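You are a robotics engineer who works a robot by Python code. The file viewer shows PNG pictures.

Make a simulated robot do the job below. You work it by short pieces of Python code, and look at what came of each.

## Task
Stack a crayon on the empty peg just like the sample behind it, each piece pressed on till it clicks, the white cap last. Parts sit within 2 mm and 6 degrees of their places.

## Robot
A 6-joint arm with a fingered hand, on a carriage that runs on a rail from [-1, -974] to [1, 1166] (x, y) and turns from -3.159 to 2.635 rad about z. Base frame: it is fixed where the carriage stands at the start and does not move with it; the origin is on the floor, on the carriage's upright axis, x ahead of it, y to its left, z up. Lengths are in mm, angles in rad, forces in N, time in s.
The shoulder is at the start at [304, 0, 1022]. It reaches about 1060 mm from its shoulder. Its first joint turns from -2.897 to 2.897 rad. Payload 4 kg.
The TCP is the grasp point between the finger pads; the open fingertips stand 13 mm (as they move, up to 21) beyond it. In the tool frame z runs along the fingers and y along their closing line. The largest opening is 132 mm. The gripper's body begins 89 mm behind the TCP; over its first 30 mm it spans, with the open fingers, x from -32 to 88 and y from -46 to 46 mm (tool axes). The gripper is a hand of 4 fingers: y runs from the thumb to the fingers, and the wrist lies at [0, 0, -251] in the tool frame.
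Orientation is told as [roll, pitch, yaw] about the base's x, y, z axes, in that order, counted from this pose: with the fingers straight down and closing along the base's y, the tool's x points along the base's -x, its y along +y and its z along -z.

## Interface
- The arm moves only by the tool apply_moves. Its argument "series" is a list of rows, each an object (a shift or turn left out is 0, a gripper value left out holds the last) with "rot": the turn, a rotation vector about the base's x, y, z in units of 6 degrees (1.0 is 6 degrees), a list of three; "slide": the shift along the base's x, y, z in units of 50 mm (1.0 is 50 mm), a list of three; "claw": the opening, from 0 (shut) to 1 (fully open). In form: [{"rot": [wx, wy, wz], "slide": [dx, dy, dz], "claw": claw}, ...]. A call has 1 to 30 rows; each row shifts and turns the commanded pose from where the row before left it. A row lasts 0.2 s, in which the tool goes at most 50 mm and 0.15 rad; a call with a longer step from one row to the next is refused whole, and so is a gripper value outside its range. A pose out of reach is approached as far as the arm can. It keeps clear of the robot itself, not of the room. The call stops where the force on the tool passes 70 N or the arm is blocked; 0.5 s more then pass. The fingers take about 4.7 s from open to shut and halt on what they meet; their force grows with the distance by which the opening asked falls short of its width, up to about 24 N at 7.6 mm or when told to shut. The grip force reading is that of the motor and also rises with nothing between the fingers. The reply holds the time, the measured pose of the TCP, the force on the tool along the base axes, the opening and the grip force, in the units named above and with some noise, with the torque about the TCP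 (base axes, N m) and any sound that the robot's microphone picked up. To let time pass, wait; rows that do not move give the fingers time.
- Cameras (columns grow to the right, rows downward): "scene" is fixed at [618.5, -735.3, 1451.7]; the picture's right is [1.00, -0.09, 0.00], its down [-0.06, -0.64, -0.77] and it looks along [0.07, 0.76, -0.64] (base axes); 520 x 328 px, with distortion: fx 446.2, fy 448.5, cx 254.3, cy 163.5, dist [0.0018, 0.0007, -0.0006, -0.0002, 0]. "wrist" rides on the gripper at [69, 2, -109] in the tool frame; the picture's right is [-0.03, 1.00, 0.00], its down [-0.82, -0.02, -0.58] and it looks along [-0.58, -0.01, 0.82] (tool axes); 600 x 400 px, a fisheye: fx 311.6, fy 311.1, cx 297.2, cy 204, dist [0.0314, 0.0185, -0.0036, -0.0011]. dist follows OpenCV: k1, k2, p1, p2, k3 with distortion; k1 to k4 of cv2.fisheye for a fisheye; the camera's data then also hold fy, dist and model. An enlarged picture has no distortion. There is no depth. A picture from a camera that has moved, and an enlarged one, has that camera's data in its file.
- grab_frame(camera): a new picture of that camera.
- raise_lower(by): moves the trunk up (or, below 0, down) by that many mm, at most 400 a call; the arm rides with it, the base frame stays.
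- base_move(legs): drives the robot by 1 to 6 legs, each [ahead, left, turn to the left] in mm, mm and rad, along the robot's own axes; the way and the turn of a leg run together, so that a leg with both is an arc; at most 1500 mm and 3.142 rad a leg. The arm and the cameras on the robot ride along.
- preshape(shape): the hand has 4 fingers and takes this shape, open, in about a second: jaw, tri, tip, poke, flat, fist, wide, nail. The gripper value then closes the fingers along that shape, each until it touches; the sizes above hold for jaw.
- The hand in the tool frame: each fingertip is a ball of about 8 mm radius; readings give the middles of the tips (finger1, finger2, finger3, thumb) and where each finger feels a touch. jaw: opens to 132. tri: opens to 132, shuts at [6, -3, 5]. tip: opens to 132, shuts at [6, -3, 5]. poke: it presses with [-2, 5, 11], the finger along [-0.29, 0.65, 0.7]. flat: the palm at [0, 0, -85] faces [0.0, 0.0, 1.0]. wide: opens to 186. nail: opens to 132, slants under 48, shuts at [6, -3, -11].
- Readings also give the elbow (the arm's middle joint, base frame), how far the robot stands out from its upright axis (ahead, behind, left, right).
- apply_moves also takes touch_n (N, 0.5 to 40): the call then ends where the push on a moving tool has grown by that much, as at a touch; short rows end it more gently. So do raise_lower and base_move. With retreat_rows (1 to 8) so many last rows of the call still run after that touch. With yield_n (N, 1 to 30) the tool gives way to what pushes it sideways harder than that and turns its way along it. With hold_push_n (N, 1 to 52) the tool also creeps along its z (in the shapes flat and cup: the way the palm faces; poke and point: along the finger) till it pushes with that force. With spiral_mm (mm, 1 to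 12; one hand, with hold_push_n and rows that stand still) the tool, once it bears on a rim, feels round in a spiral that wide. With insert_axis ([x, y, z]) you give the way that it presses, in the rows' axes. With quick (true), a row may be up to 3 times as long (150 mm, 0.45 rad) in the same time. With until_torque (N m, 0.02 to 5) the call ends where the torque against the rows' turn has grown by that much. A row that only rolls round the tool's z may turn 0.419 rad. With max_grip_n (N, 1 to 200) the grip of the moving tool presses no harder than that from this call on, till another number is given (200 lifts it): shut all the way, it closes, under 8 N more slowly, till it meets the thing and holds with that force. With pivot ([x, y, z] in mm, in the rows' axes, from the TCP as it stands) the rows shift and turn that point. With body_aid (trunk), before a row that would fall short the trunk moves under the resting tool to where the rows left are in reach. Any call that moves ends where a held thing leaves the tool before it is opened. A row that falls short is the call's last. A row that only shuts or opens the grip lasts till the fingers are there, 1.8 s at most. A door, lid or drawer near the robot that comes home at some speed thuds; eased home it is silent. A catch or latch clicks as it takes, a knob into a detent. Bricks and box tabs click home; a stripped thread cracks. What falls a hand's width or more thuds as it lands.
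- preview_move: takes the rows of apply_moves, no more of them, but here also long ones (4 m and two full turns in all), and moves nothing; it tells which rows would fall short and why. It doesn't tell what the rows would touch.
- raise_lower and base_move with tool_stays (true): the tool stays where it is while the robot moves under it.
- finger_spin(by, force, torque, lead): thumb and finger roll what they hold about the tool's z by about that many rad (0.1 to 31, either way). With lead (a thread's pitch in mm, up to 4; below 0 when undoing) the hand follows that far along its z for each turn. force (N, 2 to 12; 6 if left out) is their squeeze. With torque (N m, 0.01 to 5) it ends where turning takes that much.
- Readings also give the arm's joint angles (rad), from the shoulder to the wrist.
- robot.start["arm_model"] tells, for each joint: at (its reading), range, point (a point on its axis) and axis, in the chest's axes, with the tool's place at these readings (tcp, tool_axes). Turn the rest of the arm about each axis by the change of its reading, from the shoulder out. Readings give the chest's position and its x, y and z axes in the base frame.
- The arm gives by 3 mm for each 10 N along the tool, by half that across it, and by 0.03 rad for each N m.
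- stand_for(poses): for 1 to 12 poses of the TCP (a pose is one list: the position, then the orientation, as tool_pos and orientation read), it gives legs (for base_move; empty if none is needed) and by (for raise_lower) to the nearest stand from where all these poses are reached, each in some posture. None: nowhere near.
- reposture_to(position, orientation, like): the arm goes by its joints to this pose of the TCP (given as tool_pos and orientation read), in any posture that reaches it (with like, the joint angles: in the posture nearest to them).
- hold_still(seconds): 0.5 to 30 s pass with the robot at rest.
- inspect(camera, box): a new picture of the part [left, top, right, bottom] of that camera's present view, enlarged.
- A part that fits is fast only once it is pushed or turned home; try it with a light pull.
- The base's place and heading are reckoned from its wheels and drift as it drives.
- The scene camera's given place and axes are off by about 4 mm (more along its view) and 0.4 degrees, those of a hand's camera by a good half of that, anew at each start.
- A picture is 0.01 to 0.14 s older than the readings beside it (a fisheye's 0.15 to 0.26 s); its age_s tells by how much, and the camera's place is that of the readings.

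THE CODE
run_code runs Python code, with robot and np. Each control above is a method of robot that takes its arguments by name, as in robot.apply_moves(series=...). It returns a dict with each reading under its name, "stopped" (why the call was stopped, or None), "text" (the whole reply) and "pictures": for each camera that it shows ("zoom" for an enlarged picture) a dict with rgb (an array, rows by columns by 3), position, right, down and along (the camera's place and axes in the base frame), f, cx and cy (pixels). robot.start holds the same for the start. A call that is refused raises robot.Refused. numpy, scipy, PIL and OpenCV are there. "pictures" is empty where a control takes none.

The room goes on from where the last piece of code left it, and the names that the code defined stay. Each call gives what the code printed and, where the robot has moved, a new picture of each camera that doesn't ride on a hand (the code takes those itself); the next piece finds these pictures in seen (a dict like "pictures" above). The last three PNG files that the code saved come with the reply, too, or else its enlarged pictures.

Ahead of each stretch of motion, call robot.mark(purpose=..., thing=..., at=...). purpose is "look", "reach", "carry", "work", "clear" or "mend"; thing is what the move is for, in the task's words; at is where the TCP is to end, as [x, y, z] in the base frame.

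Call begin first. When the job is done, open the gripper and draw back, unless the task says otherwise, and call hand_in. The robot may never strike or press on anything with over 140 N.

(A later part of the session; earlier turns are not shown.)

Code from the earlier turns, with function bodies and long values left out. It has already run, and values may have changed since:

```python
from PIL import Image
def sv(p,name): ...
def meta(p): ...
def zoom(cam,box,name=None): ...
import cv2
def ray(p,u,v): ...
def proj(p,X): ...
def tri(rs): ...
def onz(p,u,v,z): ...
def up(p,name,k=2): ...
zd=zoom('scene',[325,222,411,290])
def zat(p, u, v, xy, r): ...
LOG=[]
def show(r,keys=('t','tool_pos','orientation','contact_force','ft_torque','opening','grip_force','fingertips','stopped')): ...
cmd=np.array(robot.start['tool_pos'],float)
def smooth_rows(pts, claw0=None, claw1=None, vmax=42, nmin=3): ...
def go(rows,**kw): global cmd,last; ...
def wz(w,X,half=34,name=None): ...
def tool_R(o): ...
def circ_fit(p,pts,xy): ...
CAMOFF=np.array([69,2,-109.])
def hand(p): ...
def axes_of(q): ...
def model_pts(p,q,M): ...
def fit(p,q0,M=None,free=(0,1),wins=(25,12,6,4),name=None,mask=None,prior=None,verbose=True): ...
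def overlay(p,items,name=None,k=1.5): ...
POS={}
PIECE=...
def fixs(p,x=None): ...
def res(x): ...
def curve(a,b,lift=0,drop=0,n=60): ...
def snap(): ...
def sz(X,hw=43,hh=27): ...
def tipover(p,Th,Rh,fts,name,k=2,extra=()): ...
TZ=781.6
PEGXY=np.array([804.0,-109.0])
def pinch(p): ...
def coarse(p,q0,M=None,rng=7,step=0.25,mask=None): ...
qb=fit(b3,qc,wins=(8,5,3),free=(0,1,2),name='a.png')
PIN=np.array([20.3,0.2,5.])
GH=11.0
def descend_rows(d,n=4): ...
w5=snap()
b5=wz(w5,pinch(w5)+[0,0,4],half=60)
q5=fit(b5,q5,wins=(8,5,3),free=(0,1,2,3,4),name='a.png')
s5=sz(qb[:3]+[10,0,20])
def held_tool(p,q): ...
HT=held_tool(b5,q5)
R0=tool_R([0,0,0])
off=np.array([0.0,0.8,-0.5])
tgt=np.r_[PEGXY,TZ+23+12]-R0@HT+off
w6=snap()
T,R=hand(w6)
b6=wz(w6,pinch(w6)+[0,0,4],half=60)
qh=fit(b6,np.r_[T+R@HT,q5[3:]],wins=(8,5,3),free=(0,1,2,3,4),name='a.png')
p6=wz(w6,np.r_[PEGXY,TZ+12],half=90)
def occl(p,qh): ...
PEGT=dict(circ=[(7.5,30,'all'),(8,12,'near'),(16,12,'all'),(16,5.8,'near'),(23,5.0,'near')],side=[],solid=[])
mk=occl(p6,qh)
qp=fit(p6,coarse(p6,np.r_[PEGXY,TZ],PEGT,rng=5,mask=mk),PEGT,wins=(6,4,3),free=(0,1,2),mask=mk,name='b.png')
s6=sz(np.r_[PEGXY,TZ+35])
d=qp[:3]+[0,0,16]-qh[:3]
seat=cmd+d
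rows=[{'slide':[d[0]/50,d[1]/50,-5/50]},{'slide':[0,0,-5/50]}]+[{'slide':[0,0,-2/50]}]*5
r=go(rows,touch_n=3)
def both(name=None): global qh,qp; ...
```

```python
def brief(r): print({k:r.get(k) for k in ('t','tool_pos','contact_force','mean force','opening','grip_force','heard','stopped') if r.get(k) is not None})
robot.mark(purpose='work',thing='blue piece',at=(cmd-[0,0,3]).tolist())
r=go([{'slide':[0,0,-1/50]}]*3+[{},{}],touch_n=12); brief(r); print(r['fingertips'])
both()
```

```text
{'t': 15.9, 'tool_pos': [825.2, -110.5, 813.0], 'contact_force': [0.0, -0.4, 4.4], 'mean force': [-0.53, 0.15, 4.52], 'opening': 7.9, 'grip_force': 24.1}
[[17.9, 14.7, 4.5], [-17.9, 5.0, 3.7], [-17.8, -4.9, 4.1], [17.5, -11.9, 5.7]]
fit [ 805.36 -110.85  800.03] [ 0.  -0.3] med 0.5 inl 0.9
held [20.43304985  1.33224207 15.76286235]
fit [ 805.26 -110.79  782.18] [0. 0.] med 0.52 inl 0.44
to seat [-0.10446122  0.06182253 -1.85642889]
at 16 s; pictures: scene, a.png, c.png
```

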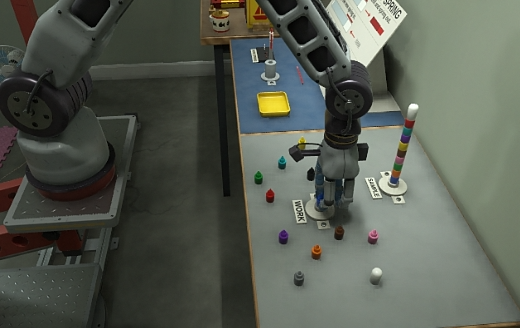

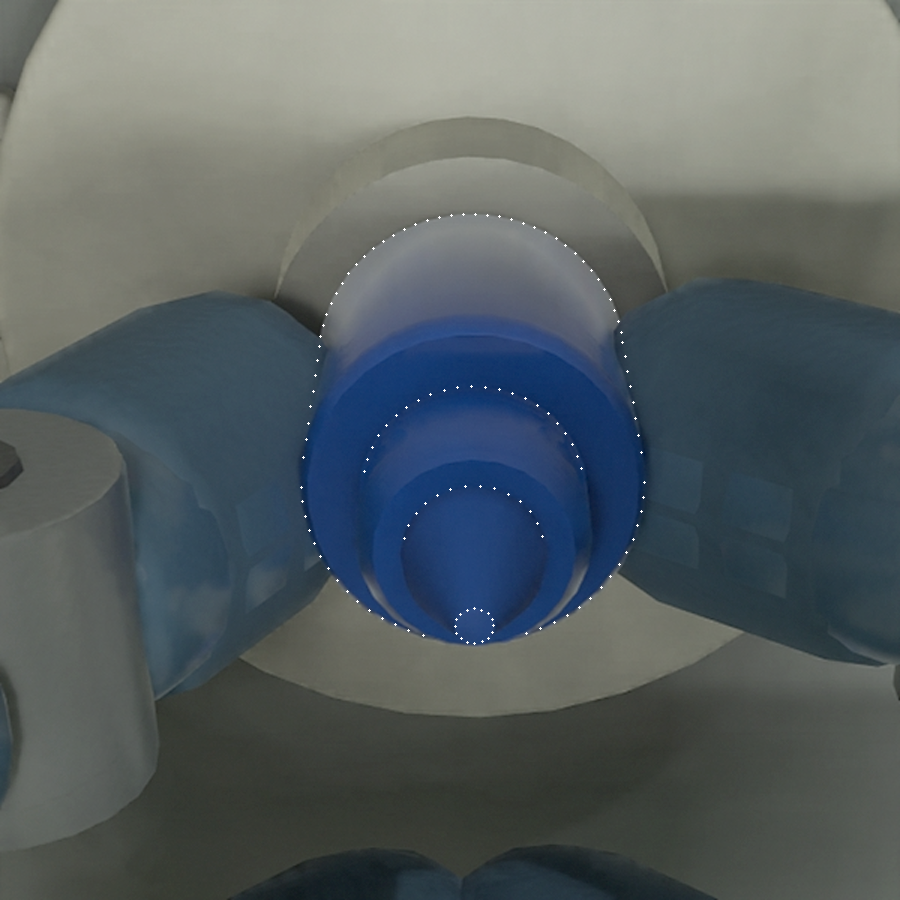

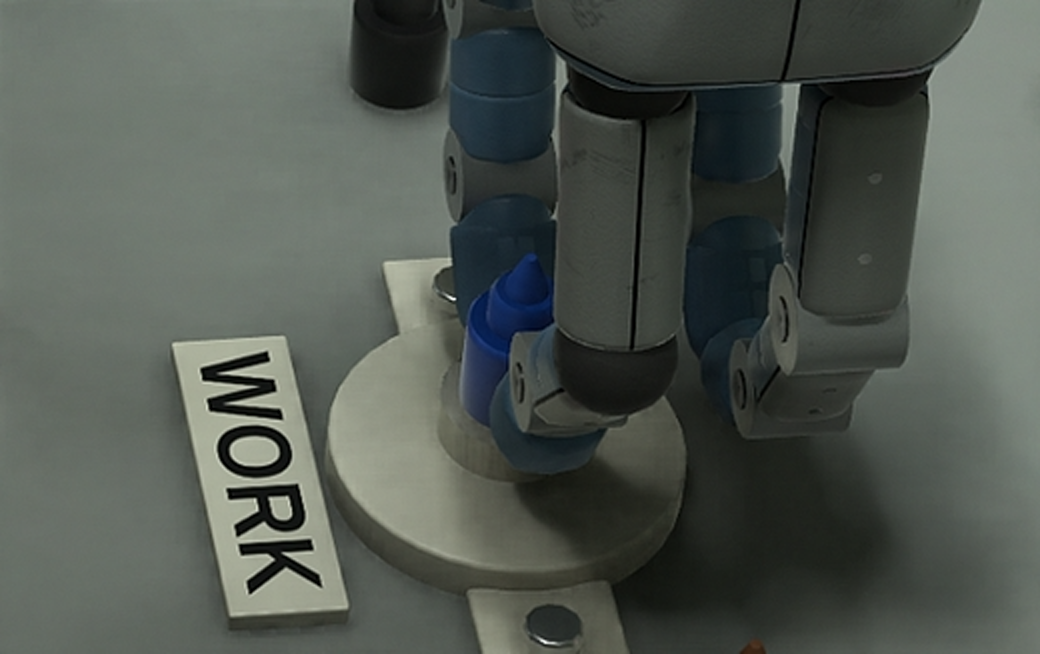

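```python
robot.mark(purpose='work',thing='blue piece',at=(cmd+[0,0,3.5]).tolist())
r=go([{'slide':[0,0,2.5/50]},{'slide':[0,0,1.0/50]},{},{},{}]); brief(r); print(r['fingertips'])
both()
```

```text
{'t': 17.0, 'tool_pos': [824.9, -110.2, 813.7], 'contact_force': [0.9, -2.9, -2.0], 'mean force': [1.93, -2.36, -1.91], 'opening': 7.9, 'grip_force': 24.1}
[[17.9, 14.7, 4.5], [-17.9, 5.0, 3.7], [-17.8, -4.9, 4.1], [17.5, -11.9, 5.7]]
fit [ 805.11 -110.19  798.26] [ 0.  -0.3] med 0.44 inl 0.9
held [20.15346336  1.11393434 16.58229408]
fit [ 804.96 -110.15  780.49] [0. 0.] med 0.52 inl 0.43
to seat [-0.15091972  0.03968659 -1.76565752]
at 17 s; pictures: scene, a.png, c.png
```

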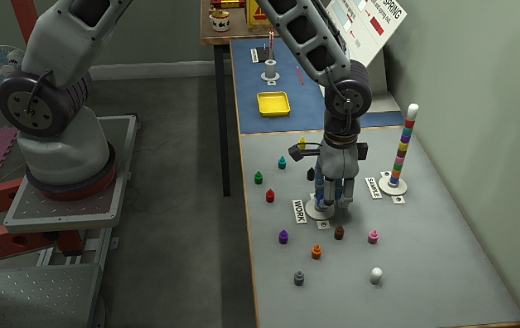

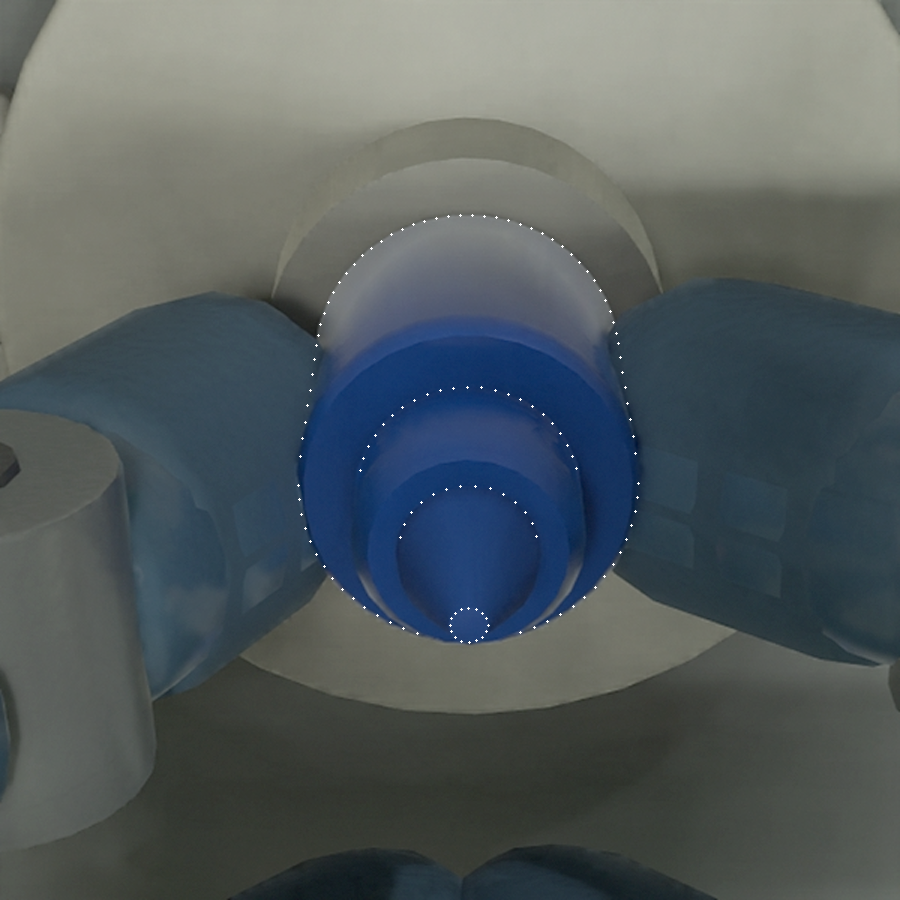

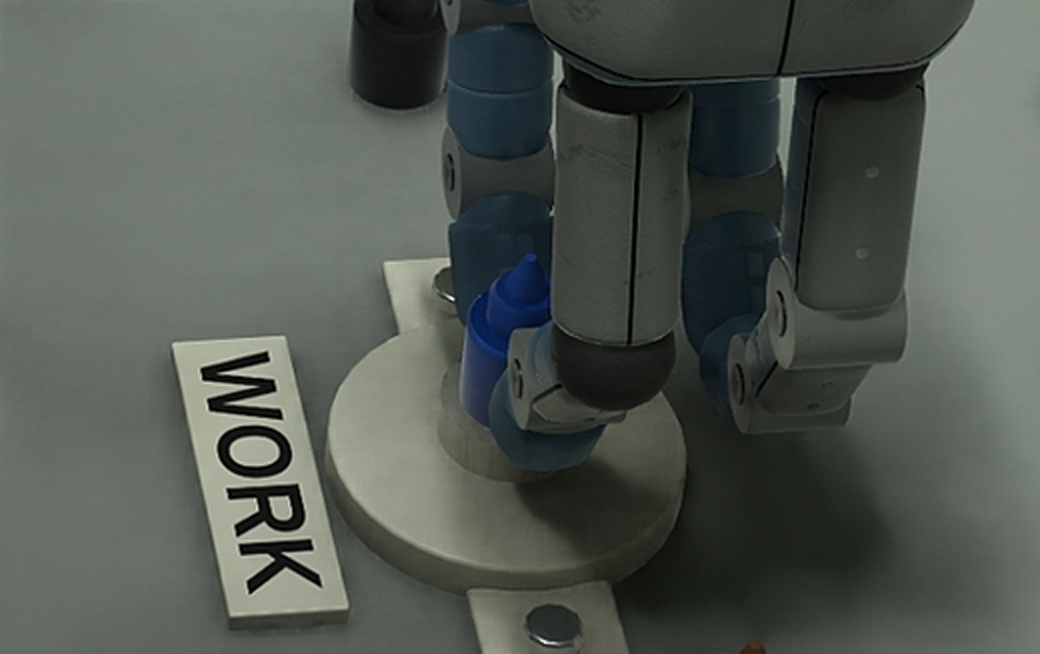

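```python
POS['brown']=np.array([826.7,-179.3,TZ]); POS['pink']=np.array([888.6,-195.6,TZ])
X=onz(fixs(zd),590/2,566/2,TZ); POS['white']=X; print(X)
order=['orange','green','pink','brown','yellow','purple','teal','red','white']
def clearance(k,yaw,left,nst):
    R=tool_R([0,0,yaw]); T=POS[k]+[0,0,12.5]-R@PIN; best=(99,'')
    S=[(T+R@np.array([x,s*(22.5+y),z]),rr) for x in (20.3,-15.7) for s in (1,-1) for y,z,rr in ((0,5,10),(7,-3,10.5),(13.5,-12,11),(20,-25,11),(27,-37,12),(20,-60,12),(15,-85,14))]
    S+=[(T+R@np.array([x,y,z]),12) for x in (-38,0,40,76) for y in (-34,0,34) for z in (-100,-130)]+[(T+R@np.array([0,0,z]),45) for z in (-160,-200,-250)]
    for c,rr in S:
        for j in left:
            for z0,z1,rad in ((0,18,9),(18,25,5.8),(25,33,3)) if j!='white' else ((0,32,9),):
                dd=np.hypot(max(0,np.linalg.norm(c[:2]-POS[j][:2])-rad),max(0,c[2]-TZ-z1))-rr
                best=min(best,(dd,j))
        for nm,xy,top,rad in (('stack',PEGXY,17+18*nst+15,9),('disc',PEGXY,8,30),('sample',np.array([975,-54]),215,9)):
            dd=np.hypot(max(0,np.linalg.norm(c[:2]-xy)-rad),max(0,c[2]-TZ-top))-rr; best=min(best,(dd,nm))
    return round(best[0]),best[1]
for i,k in enumerate(order):
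    print(k,POS[k].round(1),[(a,)+clearance(k,np.radians(a),order[i+1:]+['grey','black'],i+1) for a in (-40,-20,0,20,40,60)])
```

```text
[ 868.74386929 -284.71230986  781.6       ]
orange [ 774.6 -221.   781.6] [(-40, 13, 'grey'), (-20, 4, 'brown'), (0, 1, 'brown'), (20, 8, 'brown'), (40, 17, 'purple'), (60, 7, 'brown')]
green [687.   -9.4 781.6] [(-40, -3, 'red'), (-20, -3, 'red'), (0, 8, 'teal'), (20, 7, 'red'), (40, 14, 'red'), (60, 13, 'teal')]
pink [ 888.6 -195.6  781.6] [(-40, 20, 'white'), (-20, 28, 'white'), (0, 30, 'white'), (20, 34, 'brown'), (40, 22, 'brown'), (60, 14, 'brown')]
brown [ 826.7 -179.3  781.6] [(-40, 2, 'stack'), (-20, 10, 'stack'), (0, 10, 'stack'), (20, 4, 'stack'), (40, 0, 'stack'), (60, -6, 'stack')]
yellow [802.8 102.8 781.6] [(-40, 30, 'teal'), (-20, 35, 'teal'), (0, 46, 'teal'), (20, 55, 'black'), (40, 67, 'black'), (60, 68, 'teal')]
purple [ 719.  -180.   781.6] [(-40, 27, 'grey'), (-20, 27, 'grey'), (0, 25, 'stack'), (20, 25, 'stack'), (40, 31, 'stack'), (60, 25, 'stack')]
teal [745.5  35.4 781.6] [(-40, 23, 'black'), (-20, 15, 'black'), (0, 8, 'black'), (20, 8, 'black'), (40, 21, 'black'), (60, 19, 'black')]
red [706.2 -67.5 781.6] [(-40, 22, 'stack'), (-20, 27, 'stack'), (0, 19, 'stack'), (20, 22, 'disc'), (40, 26, 'stack'), (60, 35, 'disc')]
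white [ 868.7 -284.7  781.6] [(-40, 96, 'grey'), (-20, 99, ''), (0, 99, ''), (20, 97, 'grey'), (40, 93, 'grey'), (60, 80, 'grey')]
at 17 s; pictures: none, as the robot has not moved
```

```python
YAW=0.0; NST=1; LEFT=order[:]+['grey','black']; SEAT0=17.8
def hand_spheres(opn,held):
    S=[([x,s*(opn/2+8+y),z],rr) for x in (20.3,-15.7) for s in (1,-1) for y,z,rr in ((0,5,9.5),(7,-3,10),(13.5,-12,10.5),(20,-25,11),(27,-37,12),(20,-60,12),(15,-85,14))]
    S+=[([x,y,z],12) for x in (-38,-20,0,20,40,58,76) for y in (-34,-17,0,17,34) for z in (-100,-115,-130)]+[([0,0,z],45) for z in (-160,-200,-250)]
    if held: S+=[([20.3,1,z],10) for z in (9,0,-8)]
    return np.array([s[0] for s in S]),np.array([s[1] for s in S])
def path_clear(P,Y,opn,held,skip=()):
    C,rr=hand_spheres(opn,held); out={}
    obs=[(j,POS[j][:2],z1,rad) for j in LEFT if j not in skip for z1,rad in (((18,9),(25,5.8),(33,3)) if j!='white' else ((32,9),))]
    obs+=[('stack',PEGXY,SEAT0+18*NST,9),('stack',PEGXY,SEAT0+18*NST+7,5.8),('stack',PEGXY,SEAT0+18*NST+15,2),('disc',PEGXY,8,30),('sample',np.array([975,-54]),215,9)]
    Wp=np.array([p+C@tool_R([0,0,y]).T for p,y in zip(P,Y)])
    for nm,xy,top,rad in obs:
        dd=(np.hypot(np.maximum(0,np.linalg.norm(Wp[...,:2]-xy,axis=-1)-rad),np.maximum(0,Wp[...,2]-TZ-top))-rr).min(1)
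        out[nm]=np.minimum(out.get(nm,999),dd)
    return out
def plan(tgt,yaw,lift,drop,claw=None,vmax=36,opn=28,held=False,skip=(),pts=None):
    P=curve(cmd,tgt,lift=lift,drop=drop,n=120) if pts is None else pts
    rows=smooth_rows(P,claw1=claw,vmax=vmax)
    Q=cmd+np.vstack([[0,0,0],50*np.cumsum([rw['slide'] for rw in rows],0)])
    h=np.r_[0,np.cumsum(np.linalg.norm(np.diff(Q[:,:2],axis=0),axis=1))]; Y=YAW+(yaw-YAW)*h/h[-1]
    if np.abs(np.diff(Y)).max()>0.14: return plan(tgt,yaw,lift,drop,claw,vmax*0.85,opn,held,skip,pts)
    for rw,dy in zip(rows,np.diff(Y)): rw['rot']=[0,0,float(np.degrees(dy)/6)]
    tt=np.linspace(0,len(rows),len(rows)*4+1); QQ=np.stack([np.interp(tt,np.arange(len(Q)),Q[:,i]) for i in range(3)],1); YY=np.interp(tt,np.arange(len(Q)),Y)
    c=path_clear(QQ,YY,opn,held,skip)
    print(len(rows),'rows; clear:',{k:round(float(v.min()),1) for k,v in c.items() if v.min()<30},'stack',c['stack'][::2].round().astype(int).tolist())
    plan.c=c
    return rows
def scene_locate(k):
    s=sz(POS[k]+[0,0,16]); q=fit(s,coarse(s,POS[k],rng=6),wins=(4,3),verbose=False); print('scene',k,(q[:3]-POS[k]).round(1),np.round(fit.q,2)); return fit.q[1]>0.6
def release(k):
    robot.mark(purpose='clear',thing=k,at=cmd.tolist())
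    r=go([{'claw':29/132}]); brief(r); print(r['fingertips'],r.get('touch'))
def hover_tgt(k,yaw,h=28): return POS[k]+[0,0,12.5+h]-tool_R([0,0,yaw])@PIN+[0.3,0,-0.7]
release('blue piece')
scene_locate('orange')
yaw=np.radians(30); rows=plan(hover_tgt('orange',yaw),yaw,75,25)
```

```text
{'t': 18.6, 'tool_pos': [824.1, -110.9, 815.0], 'contact_force': [0.0, -0.5, 0.2], 'mean force': [0.57, -0.74, -0.38], 'opening': 29.6, 'grip_force': 0.0}
[[17.6, 22.5, 5.0], [-17.2, 21.5, 4.9], [-17.9, -22.3, 5.8], [18.3, -21.6, 5.4]] None
scene orange [ 0.1 -0.2  0. ] [0.34 0.85]
7 rows; clear: {'orange': 10.4, 'brown': 20.2, 'stack': 1.3, 'disc': 9.9} stack [2, 2, 1, 1, 2, 5, 16, 22, 27, 32, 39, 44, 49, 49, 50]
at 19 s; pictures: scene, 090_zoom.png
```

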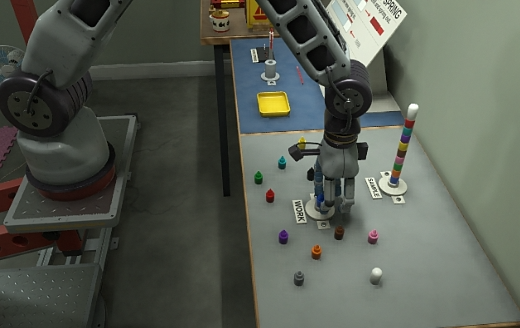

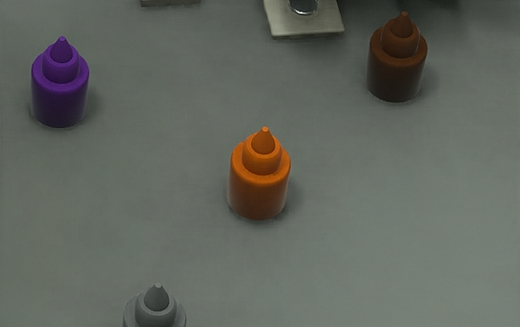

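```python
def route(tgt,up0,lift,drop,dn0=0):
    a=cmd+[0,0,up0]; b=np.array(tgt)+[0,0,dn0]
    P=curve(a,b,lift=lift,drop=drop,n=120)
    if up0: P=np.vstack([cmd,P])
    if dn0: P=np.vstack([P,tgt])
    return P
def measure_piece(k,name='a.png'):
    w=snap(); b=wz(w,POS[k]+[0,0,16],half=55)
    q=fit(b,coarse(b,POS[k]),wins=(8,5,3),free=(0,1,2),name=name); good=fit.q[1]>0.7 and abs(q[2]-TZ)<3.5
    d=q[:3]+[0,0,GH]-pinch(w); print('to grasp',d.round(2),'cmd-hand',(cmd-hand(w)[0]).round(1),good)
    return d,good
GH=12.8
k='orange'; tgt=hover_tgt(k,yaw)
rows=plan(tgt,yaw,0,0,pts=route(tgt,24,36,25),vmax=30)
assert plan.c['stack'].min()>1
robot.mark(purpose='reach',thing='orange piece',at=(tgt-[0,0,28]).tolist())
r=go(rows); YAW=yaw; show(r)
d,good=measure_piece(k)
s=sz(np.r_[PEGXY,TZ+25]); up(s,'b.png')
```

```text
7 rows; clear: {'orange': 10.4, 'brown': 20.2, 'stack': 2.0, 'disc': 9.9} stack [2, 2, 2, 5, 9, 6, 13, 20, 24, 29, 36, 42, 49, 49, 50]
{'t': 20.5, 'tool_pos': [791.7, -210.0, 828.7], 'orientation': [0.001, -0.004, 0.523], 'contact_force': [-0.1, 0.2, -0.4], 'ft_torque': [0.0, 0.01, 0.0], 'opening': 29.7, 'grip_force': 0.1, 'fingertips': [[17.6, 22.5, 5.0], [-17.2, 21.5, 4.9], [-18.0, -23.2, 5.2], [18.3, -21.6, 5.4]], 'stopped': None}
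fit [ 775.3  -222.15  781.59] [0. 0.] med 0.49 inl 0.96
to grasp [  0.94  -1.45 -30.8 ] cmd-hand [ 0.5 -0.3 -3.9] True
at 20 s; pictures: scene, a.png, b.png
```

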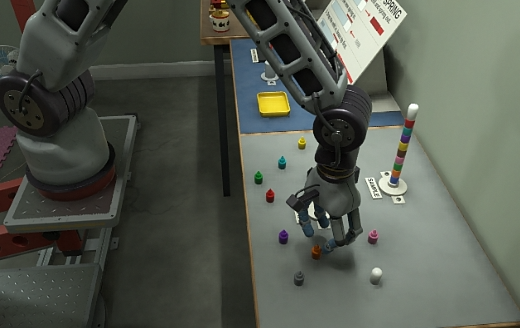

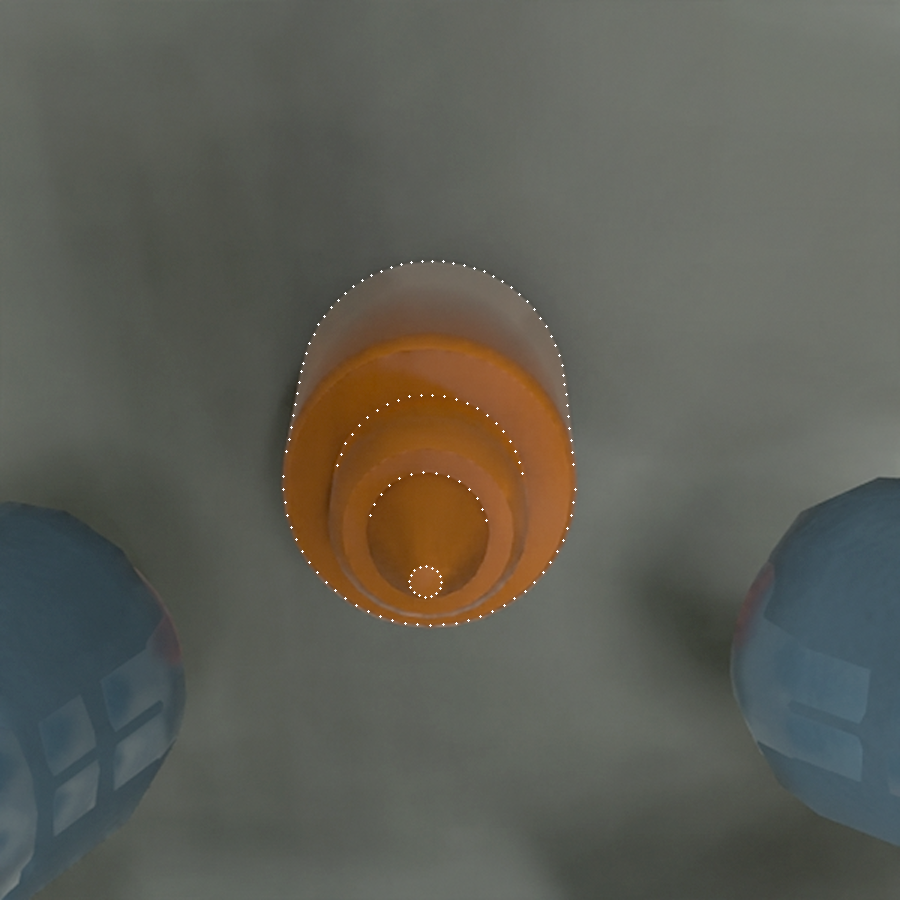

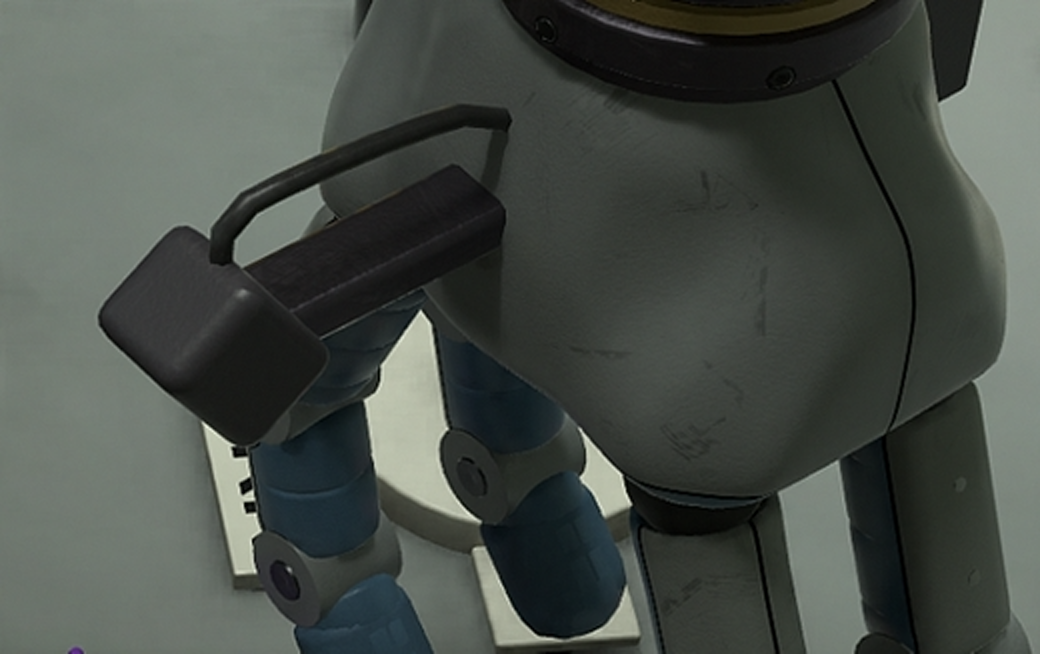

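```python
def grasp(k,d,M=None):
    global HT,qh,cmd
    nm=k+(' cap' if k=='white' else ' piece')
    robot.mark(purpose='reach',thing=nm,at=(cmd+d).tolist())
    r=go(descend_rows(d),touch_n=3); brief(r); touched=r['stopped'] is not None
    w=snap(); b=wz(w,pinch(w)+[0,0,4],half=60)
    q=fit(b,coarse(b,pinch(w)-[0,0,GH],M,rng=5),M,wins=(8,5,3),free=(0,1,2),name='a.png'); e=q[:3]+[0,0,GH]-pinch(w); print('residual',e.round(2))
    if fit.q[1]<0.6 or np.abs(e).max()>3: print('NOT CLOSING'); return False
    if touched: e[2]=max(e[2],0.8)
    if np.linalg.norm(e)<0.7: e=e*0
    r=go([{'slide':(e/50).tolist(),'claw':20/132},{'claw':0.0}]); brief(r); print(r['fingertips'],r.get('touch'))
    w=snap(); b=wz(w,pinch(w)+[0,0,4],half=60)
    q=fit(b,coarse(b,pinch(w)-[0,0,GH-1],M,rng=4),M,wins=(8,5,3),free=(0,1,2),verbose=False); qh=fit(b,q,M,wins=(12,8,5,3),free=(0,1,2,3,4),name='a.png')
    HT=held_tool(b,qh); print('held',HT.round(2)); cmd=(np.array(r['tool_pos'])+hand(w)[0]-[0,0.3,1.0])/2
    return fit.q[1]>0.6 and r['grip_force']>15 and np.abs(np.degrees(qh[3:])).max()<4
ok=grasp('orange',d+[0,0,0.5]); print(ok)
```

```text
{'t': 22.0, 'tool_pos': [793.5, -211.0, 798.0], 'contact_force': [-0.4, 0.3, -0.7], 'opening': 29.7, 'grip_force': 0.1}
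fit [ 775.29 -222.32  777.9 ] [0. 0.] med 0.49 inl 0.96
residual [-0.11 -0.11 -1.89]
{'t': 24.7, 'tool_pos': [792.6, -211.2, 796.9], 'contact_force': [-0.4, -0.4, -0.1], 'opening': 0.0, 'grip_force': 24.3, 'stopped': 'stopped in row 2: the held thing left the tool; the commanded pose is now the measured one'}
[[18.5, 4.5, 4.1], [-17.8, 4.3, 5.2], [-18.0, -5.1, 4.8], [17.7, -5.2, 4.5]] None
fit [ 777.18 -217.27  778.75] [-2.2 -3. ] med 0.54 inl 0.18
held [17.36  1.51 18.27]
False
at 25 s; pictures: scene, a.png
```

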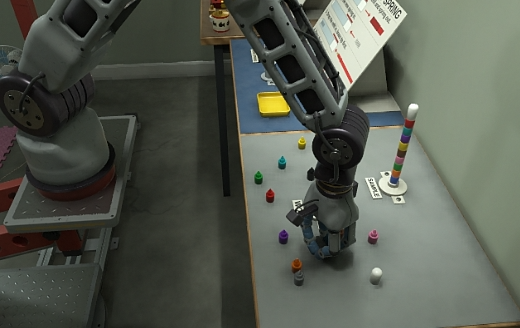

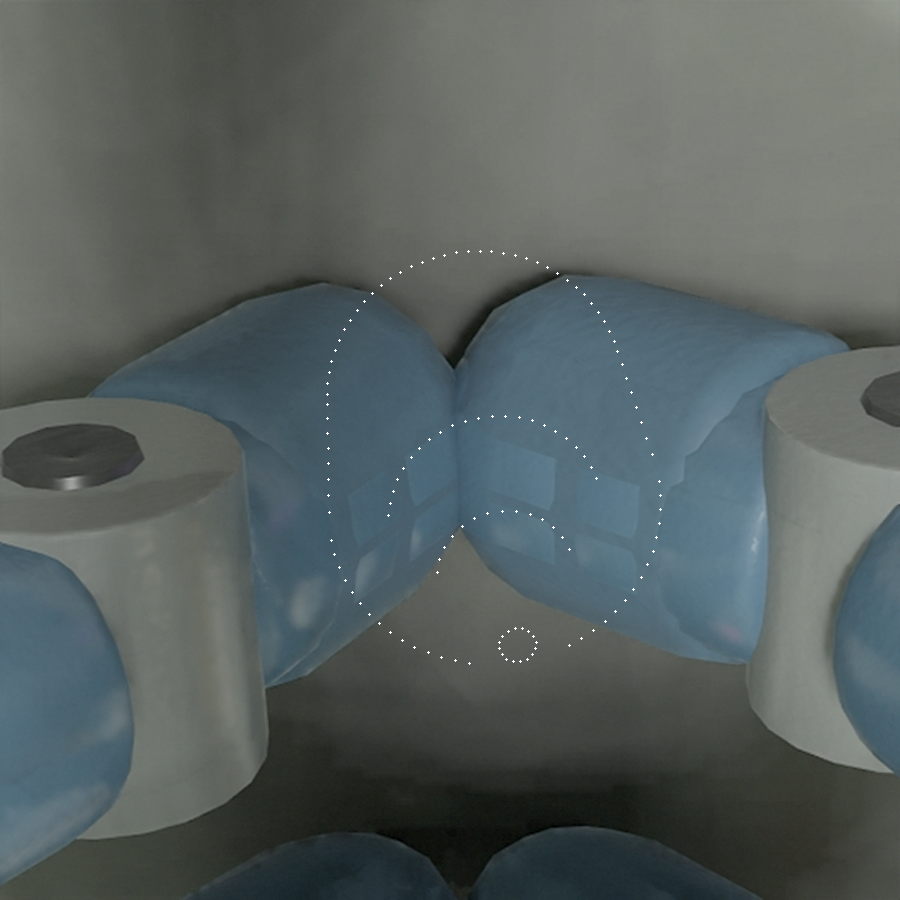

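```python
print(last['text'])
s=sz(POS['grey']+[10,20,10]); up(s,'a.png'); fit(s,coarse(s,POS['grey']),wins=(4,3)); print(POS['grey'])
w=snap(); up(w,'b.png')
o=wz(w,[732,-245,790],half=70); up(o,'c.png',1.5)
```

```text
t: 24.7
tool_pos: [792.6, -211.2, 796.9]
orientation: [-0.001, -0.003, 0.522]
contact_force: [-0.4, -0.4, -0.1]
ft_torque: [0.01, 0.0, 0.01]
opening: 0.0
grip_force: 24.3
shape: tri
fingertips: [[18.5, 4.5, 4.1], [-17.8, 4.3, 5.2], [-18.0, -5.1, 4.8], [17.7, -5.2, 4.5]]
joint angles: [0.41, 0.648, 0.0, 1.895, 0.003, 0.597, -2.506]
elbow: [568.4, -119.4, 1336.1]
joints allow a turn about the tool's z of: [5.411, -0.524]
trunk travel left (down, up): [-337.0, 291.0]
robot x, y, heading: [1.5, -0.0, 0.003]
stands out: [854.0, 300.0, 1396.0, 1204.0]
chest position: [304.5, 0.7, 1021.8]
chest axes: [[1.0, 0.0, 0.0], [0.0, 1.0, 0.0], [0.0, 0.0, 1.0]]
stopped in row 2: the held thing left the tool; the commanded pose is now the measured one
fit [ 733.28 -274.31  781.6 ] [0. 0.] med 0.31 inl 0.85
[ 733.22887913 -274.67672102  781.6       ]
at 25 s; pictures: a.png, b.png, c.png
```

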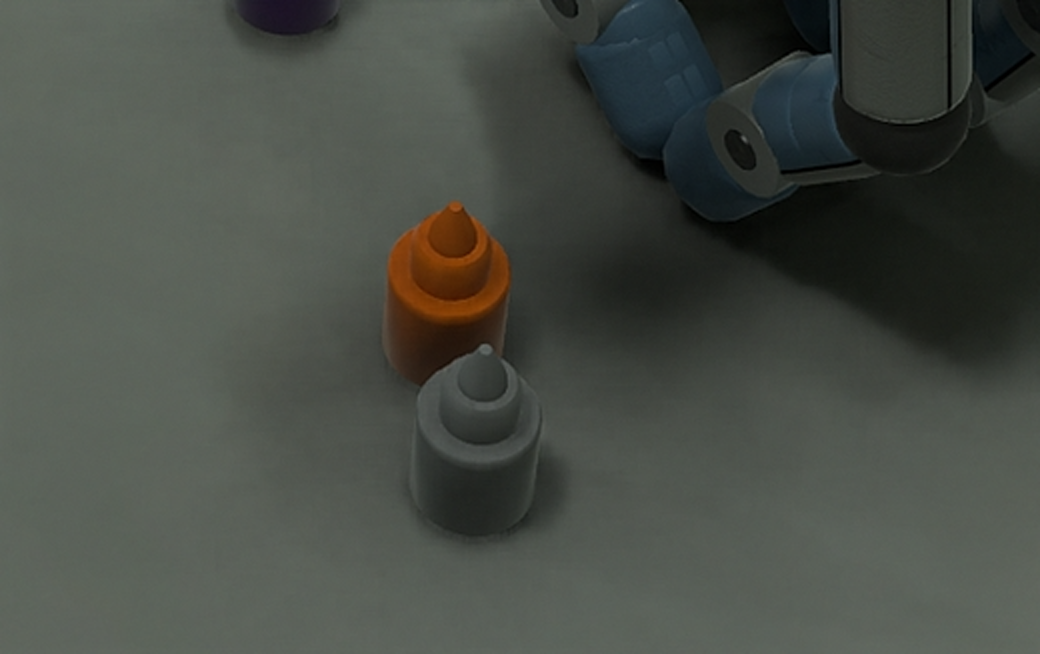

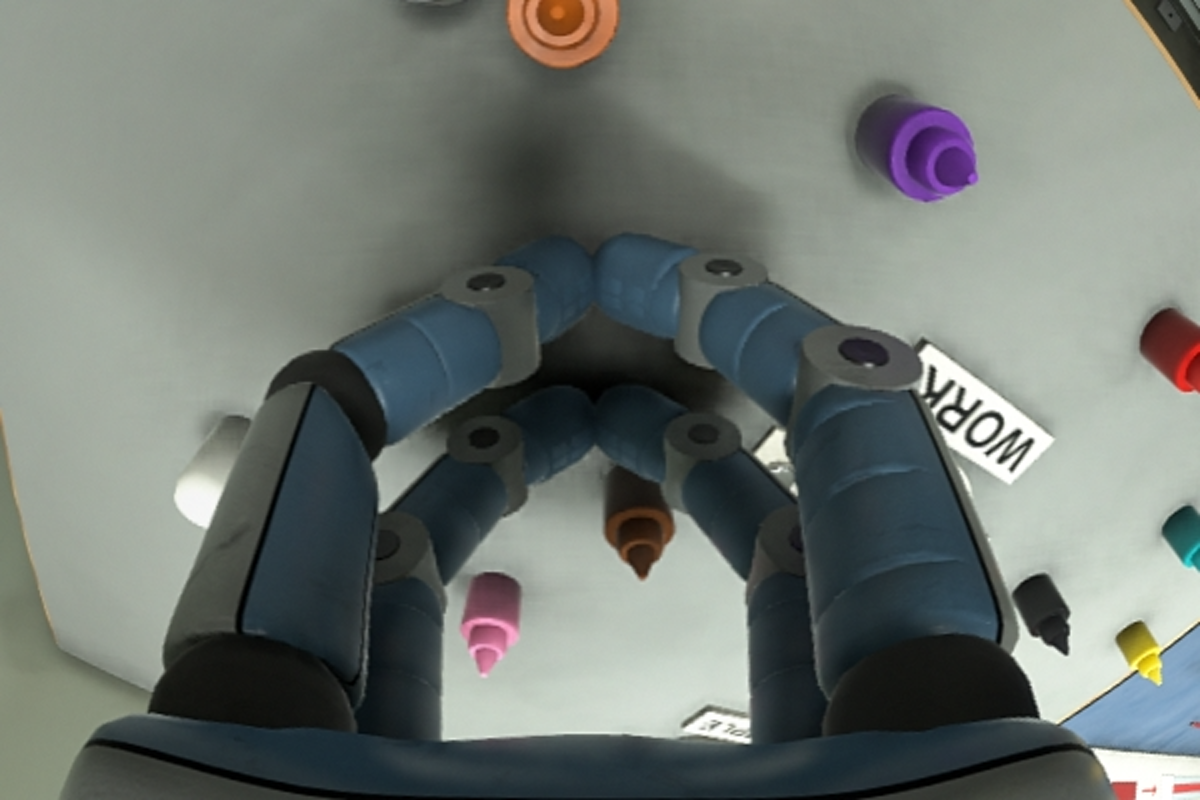

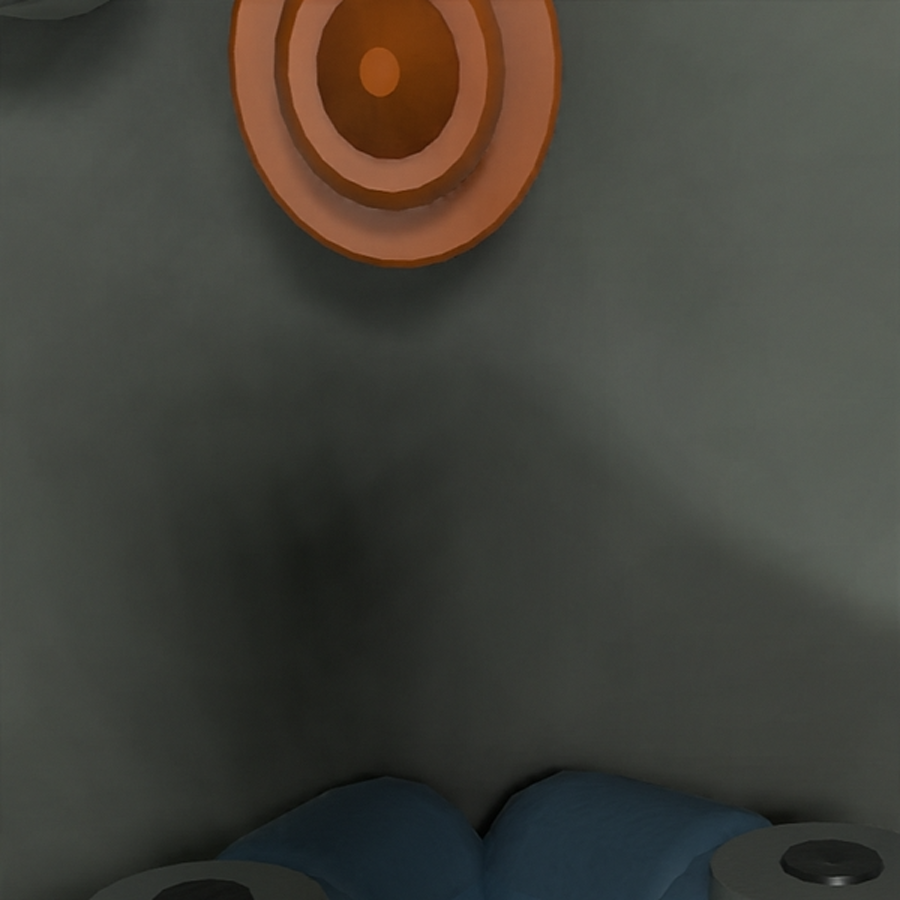

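```python
for l in LOG:
    if l.get('touch') is not None: print(l['t'],l['touch'],l['ft_torque'],l['contact_force'])
qo=fit(s,coarse(s,onz(s,456/2,207/2,TZ+33)-[0,0,33],rng=2),wins=(4,3)); fit(o,coarse(o,qo,rng=4),wins=(6,4,3),free=(0,1,2))
J=zoom('wrist',[232,110,362,240]); im=cv2.resize(J['rgb'].astype(np.uint8),None,fx=2,fy=2,interpolation=cv2.INTER_CUBIC); Image.fromarray((255*(im/255.)**0.55).astype(np.uint8)).save('a.png')
sj=sz(pinch(w)+[15,10,10]); tipover(sj,*hand(w),last['fingertips'],'b.png')
```

```text
11.1 [[18.7, 10.2, 4.9], None, None, [18.9, -6.9, 4.8]] [-0.04, 0.01, -0.03] [-0.2, 0.3, 0.7]
12.7 [[18.5, 10.2, 4.8], None, None, [18.0, -7.1, 4.6]] [0.04, 0.02, 0.0] [0.2, 0.4, 0.0]
14.7 [[19.0, 9.9, 5.2], None, None, [17.9, -8.0, 4.8]] [-0.01, -0.03, 0.0] [0.0, -0.8, 0.0]
15.9 [[18.7, 10.0, 4.9], None, None, [17.8, -8.1, 4.9]] [0.06, 0.09, 0.0] [0.0, -0.4, 4.4]
17.0 [[19.3, 8.1, 5.5], None, None, [18.4, -8.1, 4.8]] [0.03, -0.06, 0.02] [0.9, -2.9, -2.0]
fit [ 733.12 -248.94  781.6 ] [0. 0.] med 0.45 inl 0.89
fit [ 733.41 -247.49  781.42] [0. 0.] med 0.46 inl 0.73
at 25 s; pictures: a.png, b.png
```

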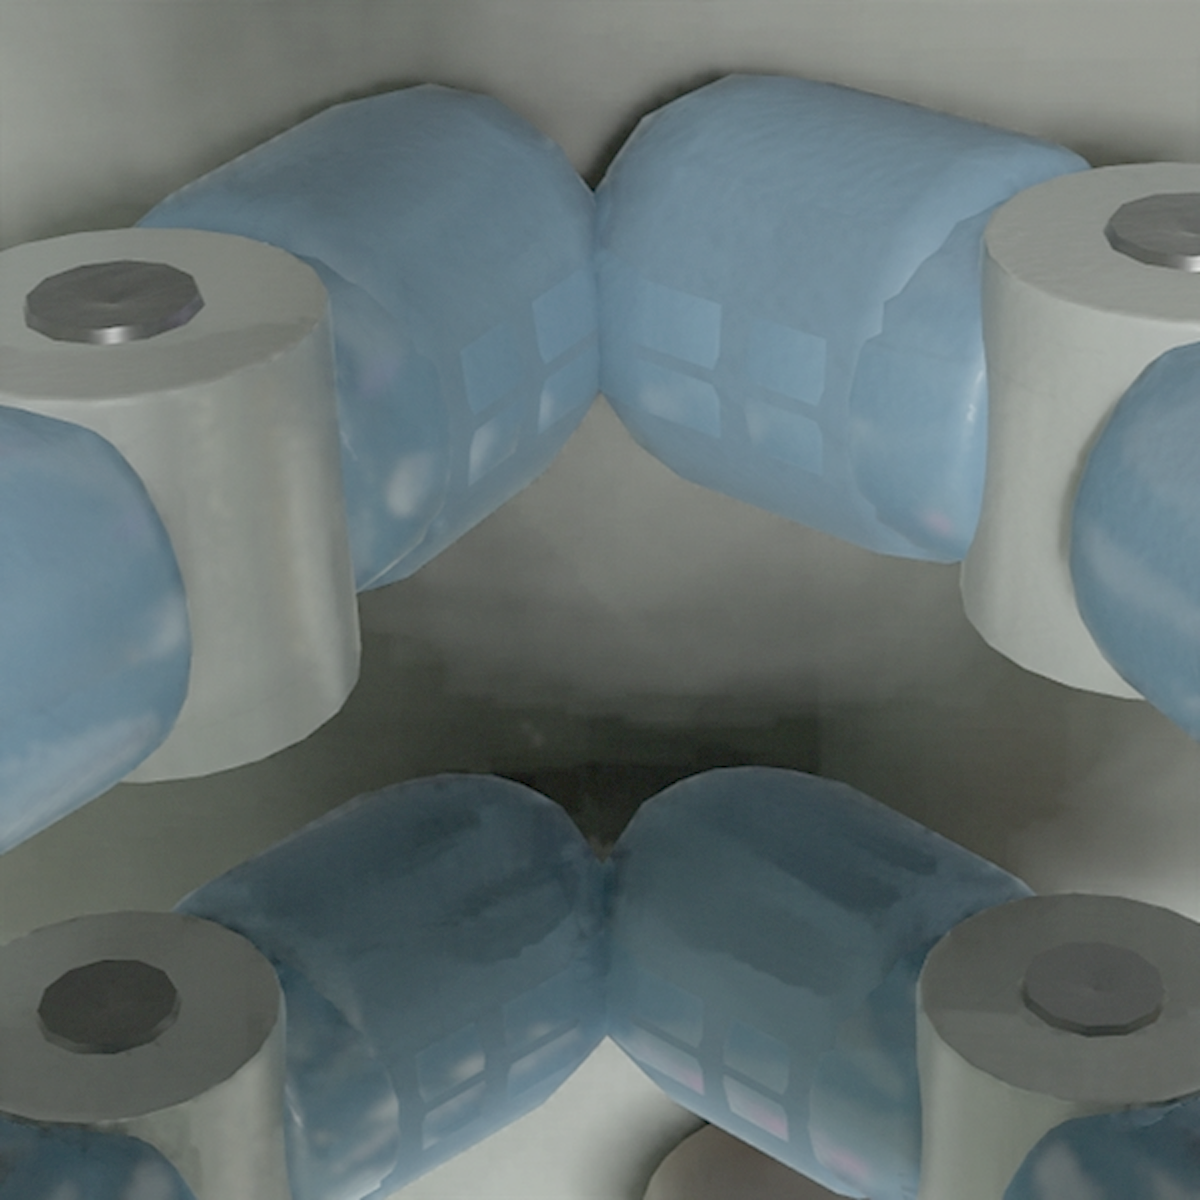

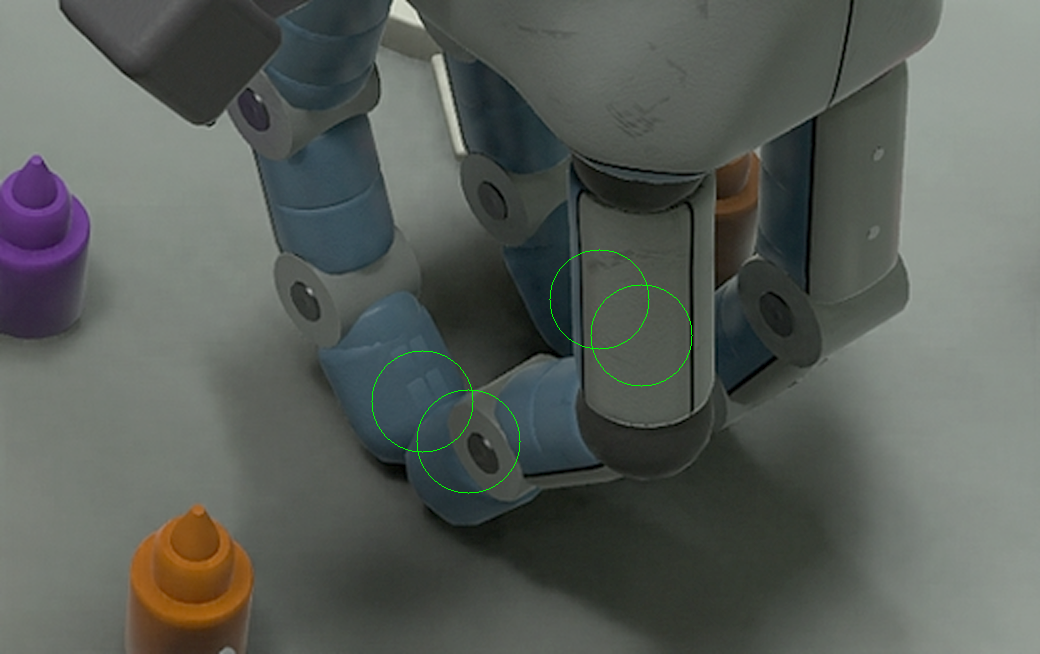

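```python
Th,Rh=hand(J)
def td(u,v):
    d=Rh.T@ray(J,u/2,v/2)[1]; return d/d[2]
def pair(a,b,sp=36):
    s=sp/(a[0]-b[0]); return (CAMOFF+a*s).round(2),(CAMOFF+b*s).round(2)
print('junction',pair((td(595,194)+td(601,392))/2,(td(603,862)+td(607,1036))/2))
print('pad mid R1',pair(td(718,371),td(703,1052)))
print('pad mid R2',pair(td(824,412),td(791,1086)))
print('cap R',pair(td(1195,224),td(1095,982)))
print('pad R corner',pair(td(720,438),td(703,1102)), pair(td(721,304),td(703,998)))
print('knuckle',pair(td(984,242),td(917,992)), pair(td(961,580),td(917,992),36-16))
for sp in (35.6,36,36.4): print(sp,pair(td(718,371),td(703,1052),sp))
print(np.mean([np.array(l['fingertips'])[:,0] for l in LOG],0))
```

```text
junction (array([19.75,  0.58,  4.7 ]), array([-1.625e+01,  1.000e-02,  4.700e+00]))
pad mid R1 (array([20.15,  5.54, -4.19]), array([-15.85,   4.78,  -4.19]))
pad mid R2 (array([18.6 ,  9.88, -5.03]), array([-17.4 ,   9.04,  -5.03]))
cap R (array([28.36, 23.34, -9.85]), array([-7.64, 22.38, -9.85]))
pad R corner (array([17.28,  5.61, -4.55]), array([-18.72,   4.76,  -4.55])) (array([22.61,  5.71, -3.07]), array([-13.39,   4.83,  -3.07]))
knuckle (array([27.67, 15.48, -9.44]), array([-8.33, 14.4 , -9.44])) (array([ 16.59,  14.49, -15.78]), array([ -3.41,  13.61, -15.78]))
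35.6 (array([20.69,  5.5 , -5.35]), array([-14.91,   4.75,  -5.35]))
36 (array([20.15,  5.54, -4.19]), array([-15.85,   4.78,  -4.19]))
36.4 (array([19.6 ,  5.58, -3.02]), array([-16.8 ,   4.82,  -3.02]))
[ 17.99230769 -17.77692308 -17.95384615  17.83076923]
at 25 s; pictures: none, as the robot has not moved
```

```python
POS['orange']=np.array([733.2,-248.6,TZ]); POS['grey']=np.array([733.3,-274.3,TZ])
PIN_NEAR=np.array([19.4,0.5,5.]); PIN_FAR=np.array([-16.1,0.0,5.])
def hand_spheres(opn,held):
    S=[([x,s*(opn/2+8+y),z],rr) for x in (19.7,-16.3) for s in (1,-1) for y,z,rr in ((0,5,9.5),(7,-3,9.5),(13.5,-12,10),(20,-25,10),(27,-37,12),(20,-60,12),(15,-85,14))]
    S+=[([x,y,z],12) for x in (-38,-20,0,20,40,58,76) for y in (-34,-17,0,17,34) for z in (-100,-115,-130)]+[([0,0,z],45) for z in (-160,-200,-250)]
    if held: S+=[([PIN[0],0.5,z],10) for z in (9,0,-8)]
    return np.array([s[0] for s in S]),np.array([s[1] for s in S])
for nm,pin,ys in (('near',PIN_NEAR,(40,45,50,53)),('far',PIN_FAR,(-55,-65,-75,-90))):
    for a in ys:
        y=np.radians(a); T=POS['orange']+[0,0,12.5]-tool_R([0,0,y])@pin
        c=path_clear([T],[y],28,False,skip=('orange',)); c2=path_clear([T],[y],12,False,skip=('orange',))
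        print(nm,a,{k:round(float(min(v[0],c2[k][0])),1) for k,v in c.items() if v[0]<25})
PIN=PIN_FAR; yaw=np.radians(-70); tgt=hover_tgt('orange',yaw,h=32); print(tgt,cmd)
rows=plan(tgt,yaw,0,0,claw=29/132,pts=route(tgt,24,22,10),vmax=25)
print(robot.preview_move(series=rows)['text'])
```

```text
near 40 {'purple': 9.8, 'grey': -2.1}
near 45 {'purple': 7.2, 'grey': -0.3}
near 50 {'purple': 5.7, 'grey': 0.9}
near 53 {'purple': 5.4, 'grey': 1.7}
far -55 {'purple': 10.2, 'grey': 2.4}
far -65 {'purple': 14.0, 'grey': 4.9}
far -75 {'purple': 17.1, 'grey': 7.2}
far -90 {'purple': 14.3, 'grey': 10.5}
[ 727.99347569 -233.47094881  830.4       ] [ 792.75027755 -210.71998671  796.50153497]
23 rows; clear: {'orange': 7.8, 'brown': 12.6, 'purple': 22.4, 'grey': 13.3, 'disc': 29.4} stack [37, 38, 38, 39, 39, 40, 41, 42, 43, 44, 46, 46, 47, 48, 49, 50, 51, 52, 53, 54, 55, 57, 58, 59, 61, 63, 64, 66, 69, 71, 73, 73, 73, 74, 75, 75, 76, 78, 79, 81, 82, 84, 86, 87, 88, 88, 88]
every row is in reach
fingertips at the last pose, as now bent (base frame): [[727.0, -216.0, 827.0], [739.0, -250.0, 826.0], [730.0, -253.0, 826.0], [718.0, -220.0, 827.0]]
at 25 s; pictures: scene
```

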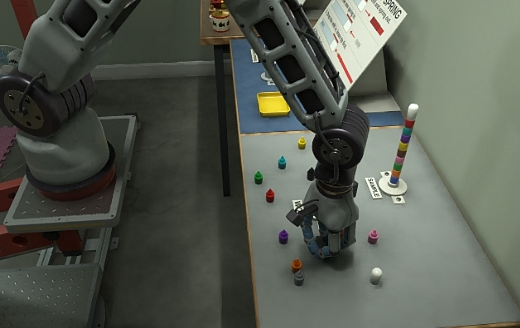

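```python
def plan(P,yaw,claw=None,vmax=34,opn=28,held=False,skip=(),settle=True):
    P=np.array(P,float); ds=np.linalg.norm(np.diff(P,axis=0),axis=1)
    h=np.r_[0,np.cumsum(np.linalg.norm(np.diff(P[:,:2],axis=0),axis=1))]; Yp=YAW+(yaw-YAW)*h/max(h[-1],1e-9)
    s=np.r_[0,np.cumsum(np.maximum(ds/vmax,np.abs(np.diff(Yp))/0.145))]
    n=3
    while True:
        wt=np.minimum(np.minimum(np.arange(1,n+1)/2.5,(np.arange(n,0,-1)-0.4)/2.5),1.0); st=wt/wt.sum()*s[-1]
        if st.max()<=1: break
        n+=1
    ss=np.r_[0,np.cumsum(st)]; Q=np.stack([np.interp(ss,s,P[:,i]) for i in range(3)],1); Y=np.interp(ss,s,Yp)
    rows=[{'slide':(d/50).tolist(),'rot':[0,0,float(np.degrees(dy)/6)]} for d,dy in zip(np.diff(Q,axis=0),np.diff(Y))]
    if claw is not None:
        for rw in rows: rw['claw']=claw
    tt=np.linspace(0,n,n*4+1); QQ=np.stack([np.interp(tt,np.arange(n+1),Q[:,i]) for i in range(3)],1); YY=np.interp(tt,np.arange(n+1),Y)
    c=plan.c=path_clear(QQ,YY,opn,held,skip)
    print(n,'rows; clear:',{k:round(float(v.min()),1) for k,v in c.items() if v.min()<30},'stack',c['stack'][::2].round().astype(int).tolist())
    return rows+([{}] if settle else [])
rows=plan(route(tgt,24,22,10),yaw,claw=29/132,vmax=30)
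robot.mark(purpose='mend',thing='orange piece',at=(tgt-[0,0,32]).tolist())
r=go(rows); YAW=yaw; show(r)
d,good=measure_piece('orange')
s=sz(np.r_[PEGXY,TZ+25]); up(s,'b.png'); fit(s,np.r_[PEGXY,TZ+18],free=(0,2),wins=(10,5,3)); fit(s,np.r_[PEGXY,TZ+1],dict(circ=[(16,12,'all')],side=[],solid=[(16,34,9,9)]),free=(0,2),wins=(5,3))
```

```text
15 rows; clear: {'orange': 7.8, 'brown': 12.6, 'purple': 22.4, 'grey': 13.3, 'disc': 29.4} stack [37, 39, 42, 46, 50, 51, 53, 54, 55, 57, 59, 60, 62, 65, 67, 70, 72, 73, 73, 74, 75, 76, 77, 79, 81, 83, 85, 86, 88, 88, 88]
{'t': 28.2, 'tool_pos': [726.7, -234.1, 831.3], 'orientation': [0.0, -0.007, -1.227], 'contact_force': [0.5, -0.4, -0.1], 'ft_torque': [0.03, 0.01, -0.01], 'opening': 30.1, 'grip_force': 0.0, 'fingertips': [[17.5, 23.0, 5.6], [-18.5, 23.1, 5.2], [-18.3, -23.3, 4.6], [17.4, -23.5, 5.4]], 'stopped': None}
fit [ 733.91 -251.53  778.96] [0. 0.] med 0.54 inl 0.89
to grasp [  0.82   0.76 -34.54] cmd-hand [ 0.4  3.6 -0.8] True
fit [ 805.29 -109.    792.28] [0. 0.] med 0.7 inl 0.3
fit [ 804.87 -109.    781.47] [0. 0.] med 0.8 inl 0.49
at 28 s; pictures: scene, a.png, b.png
```

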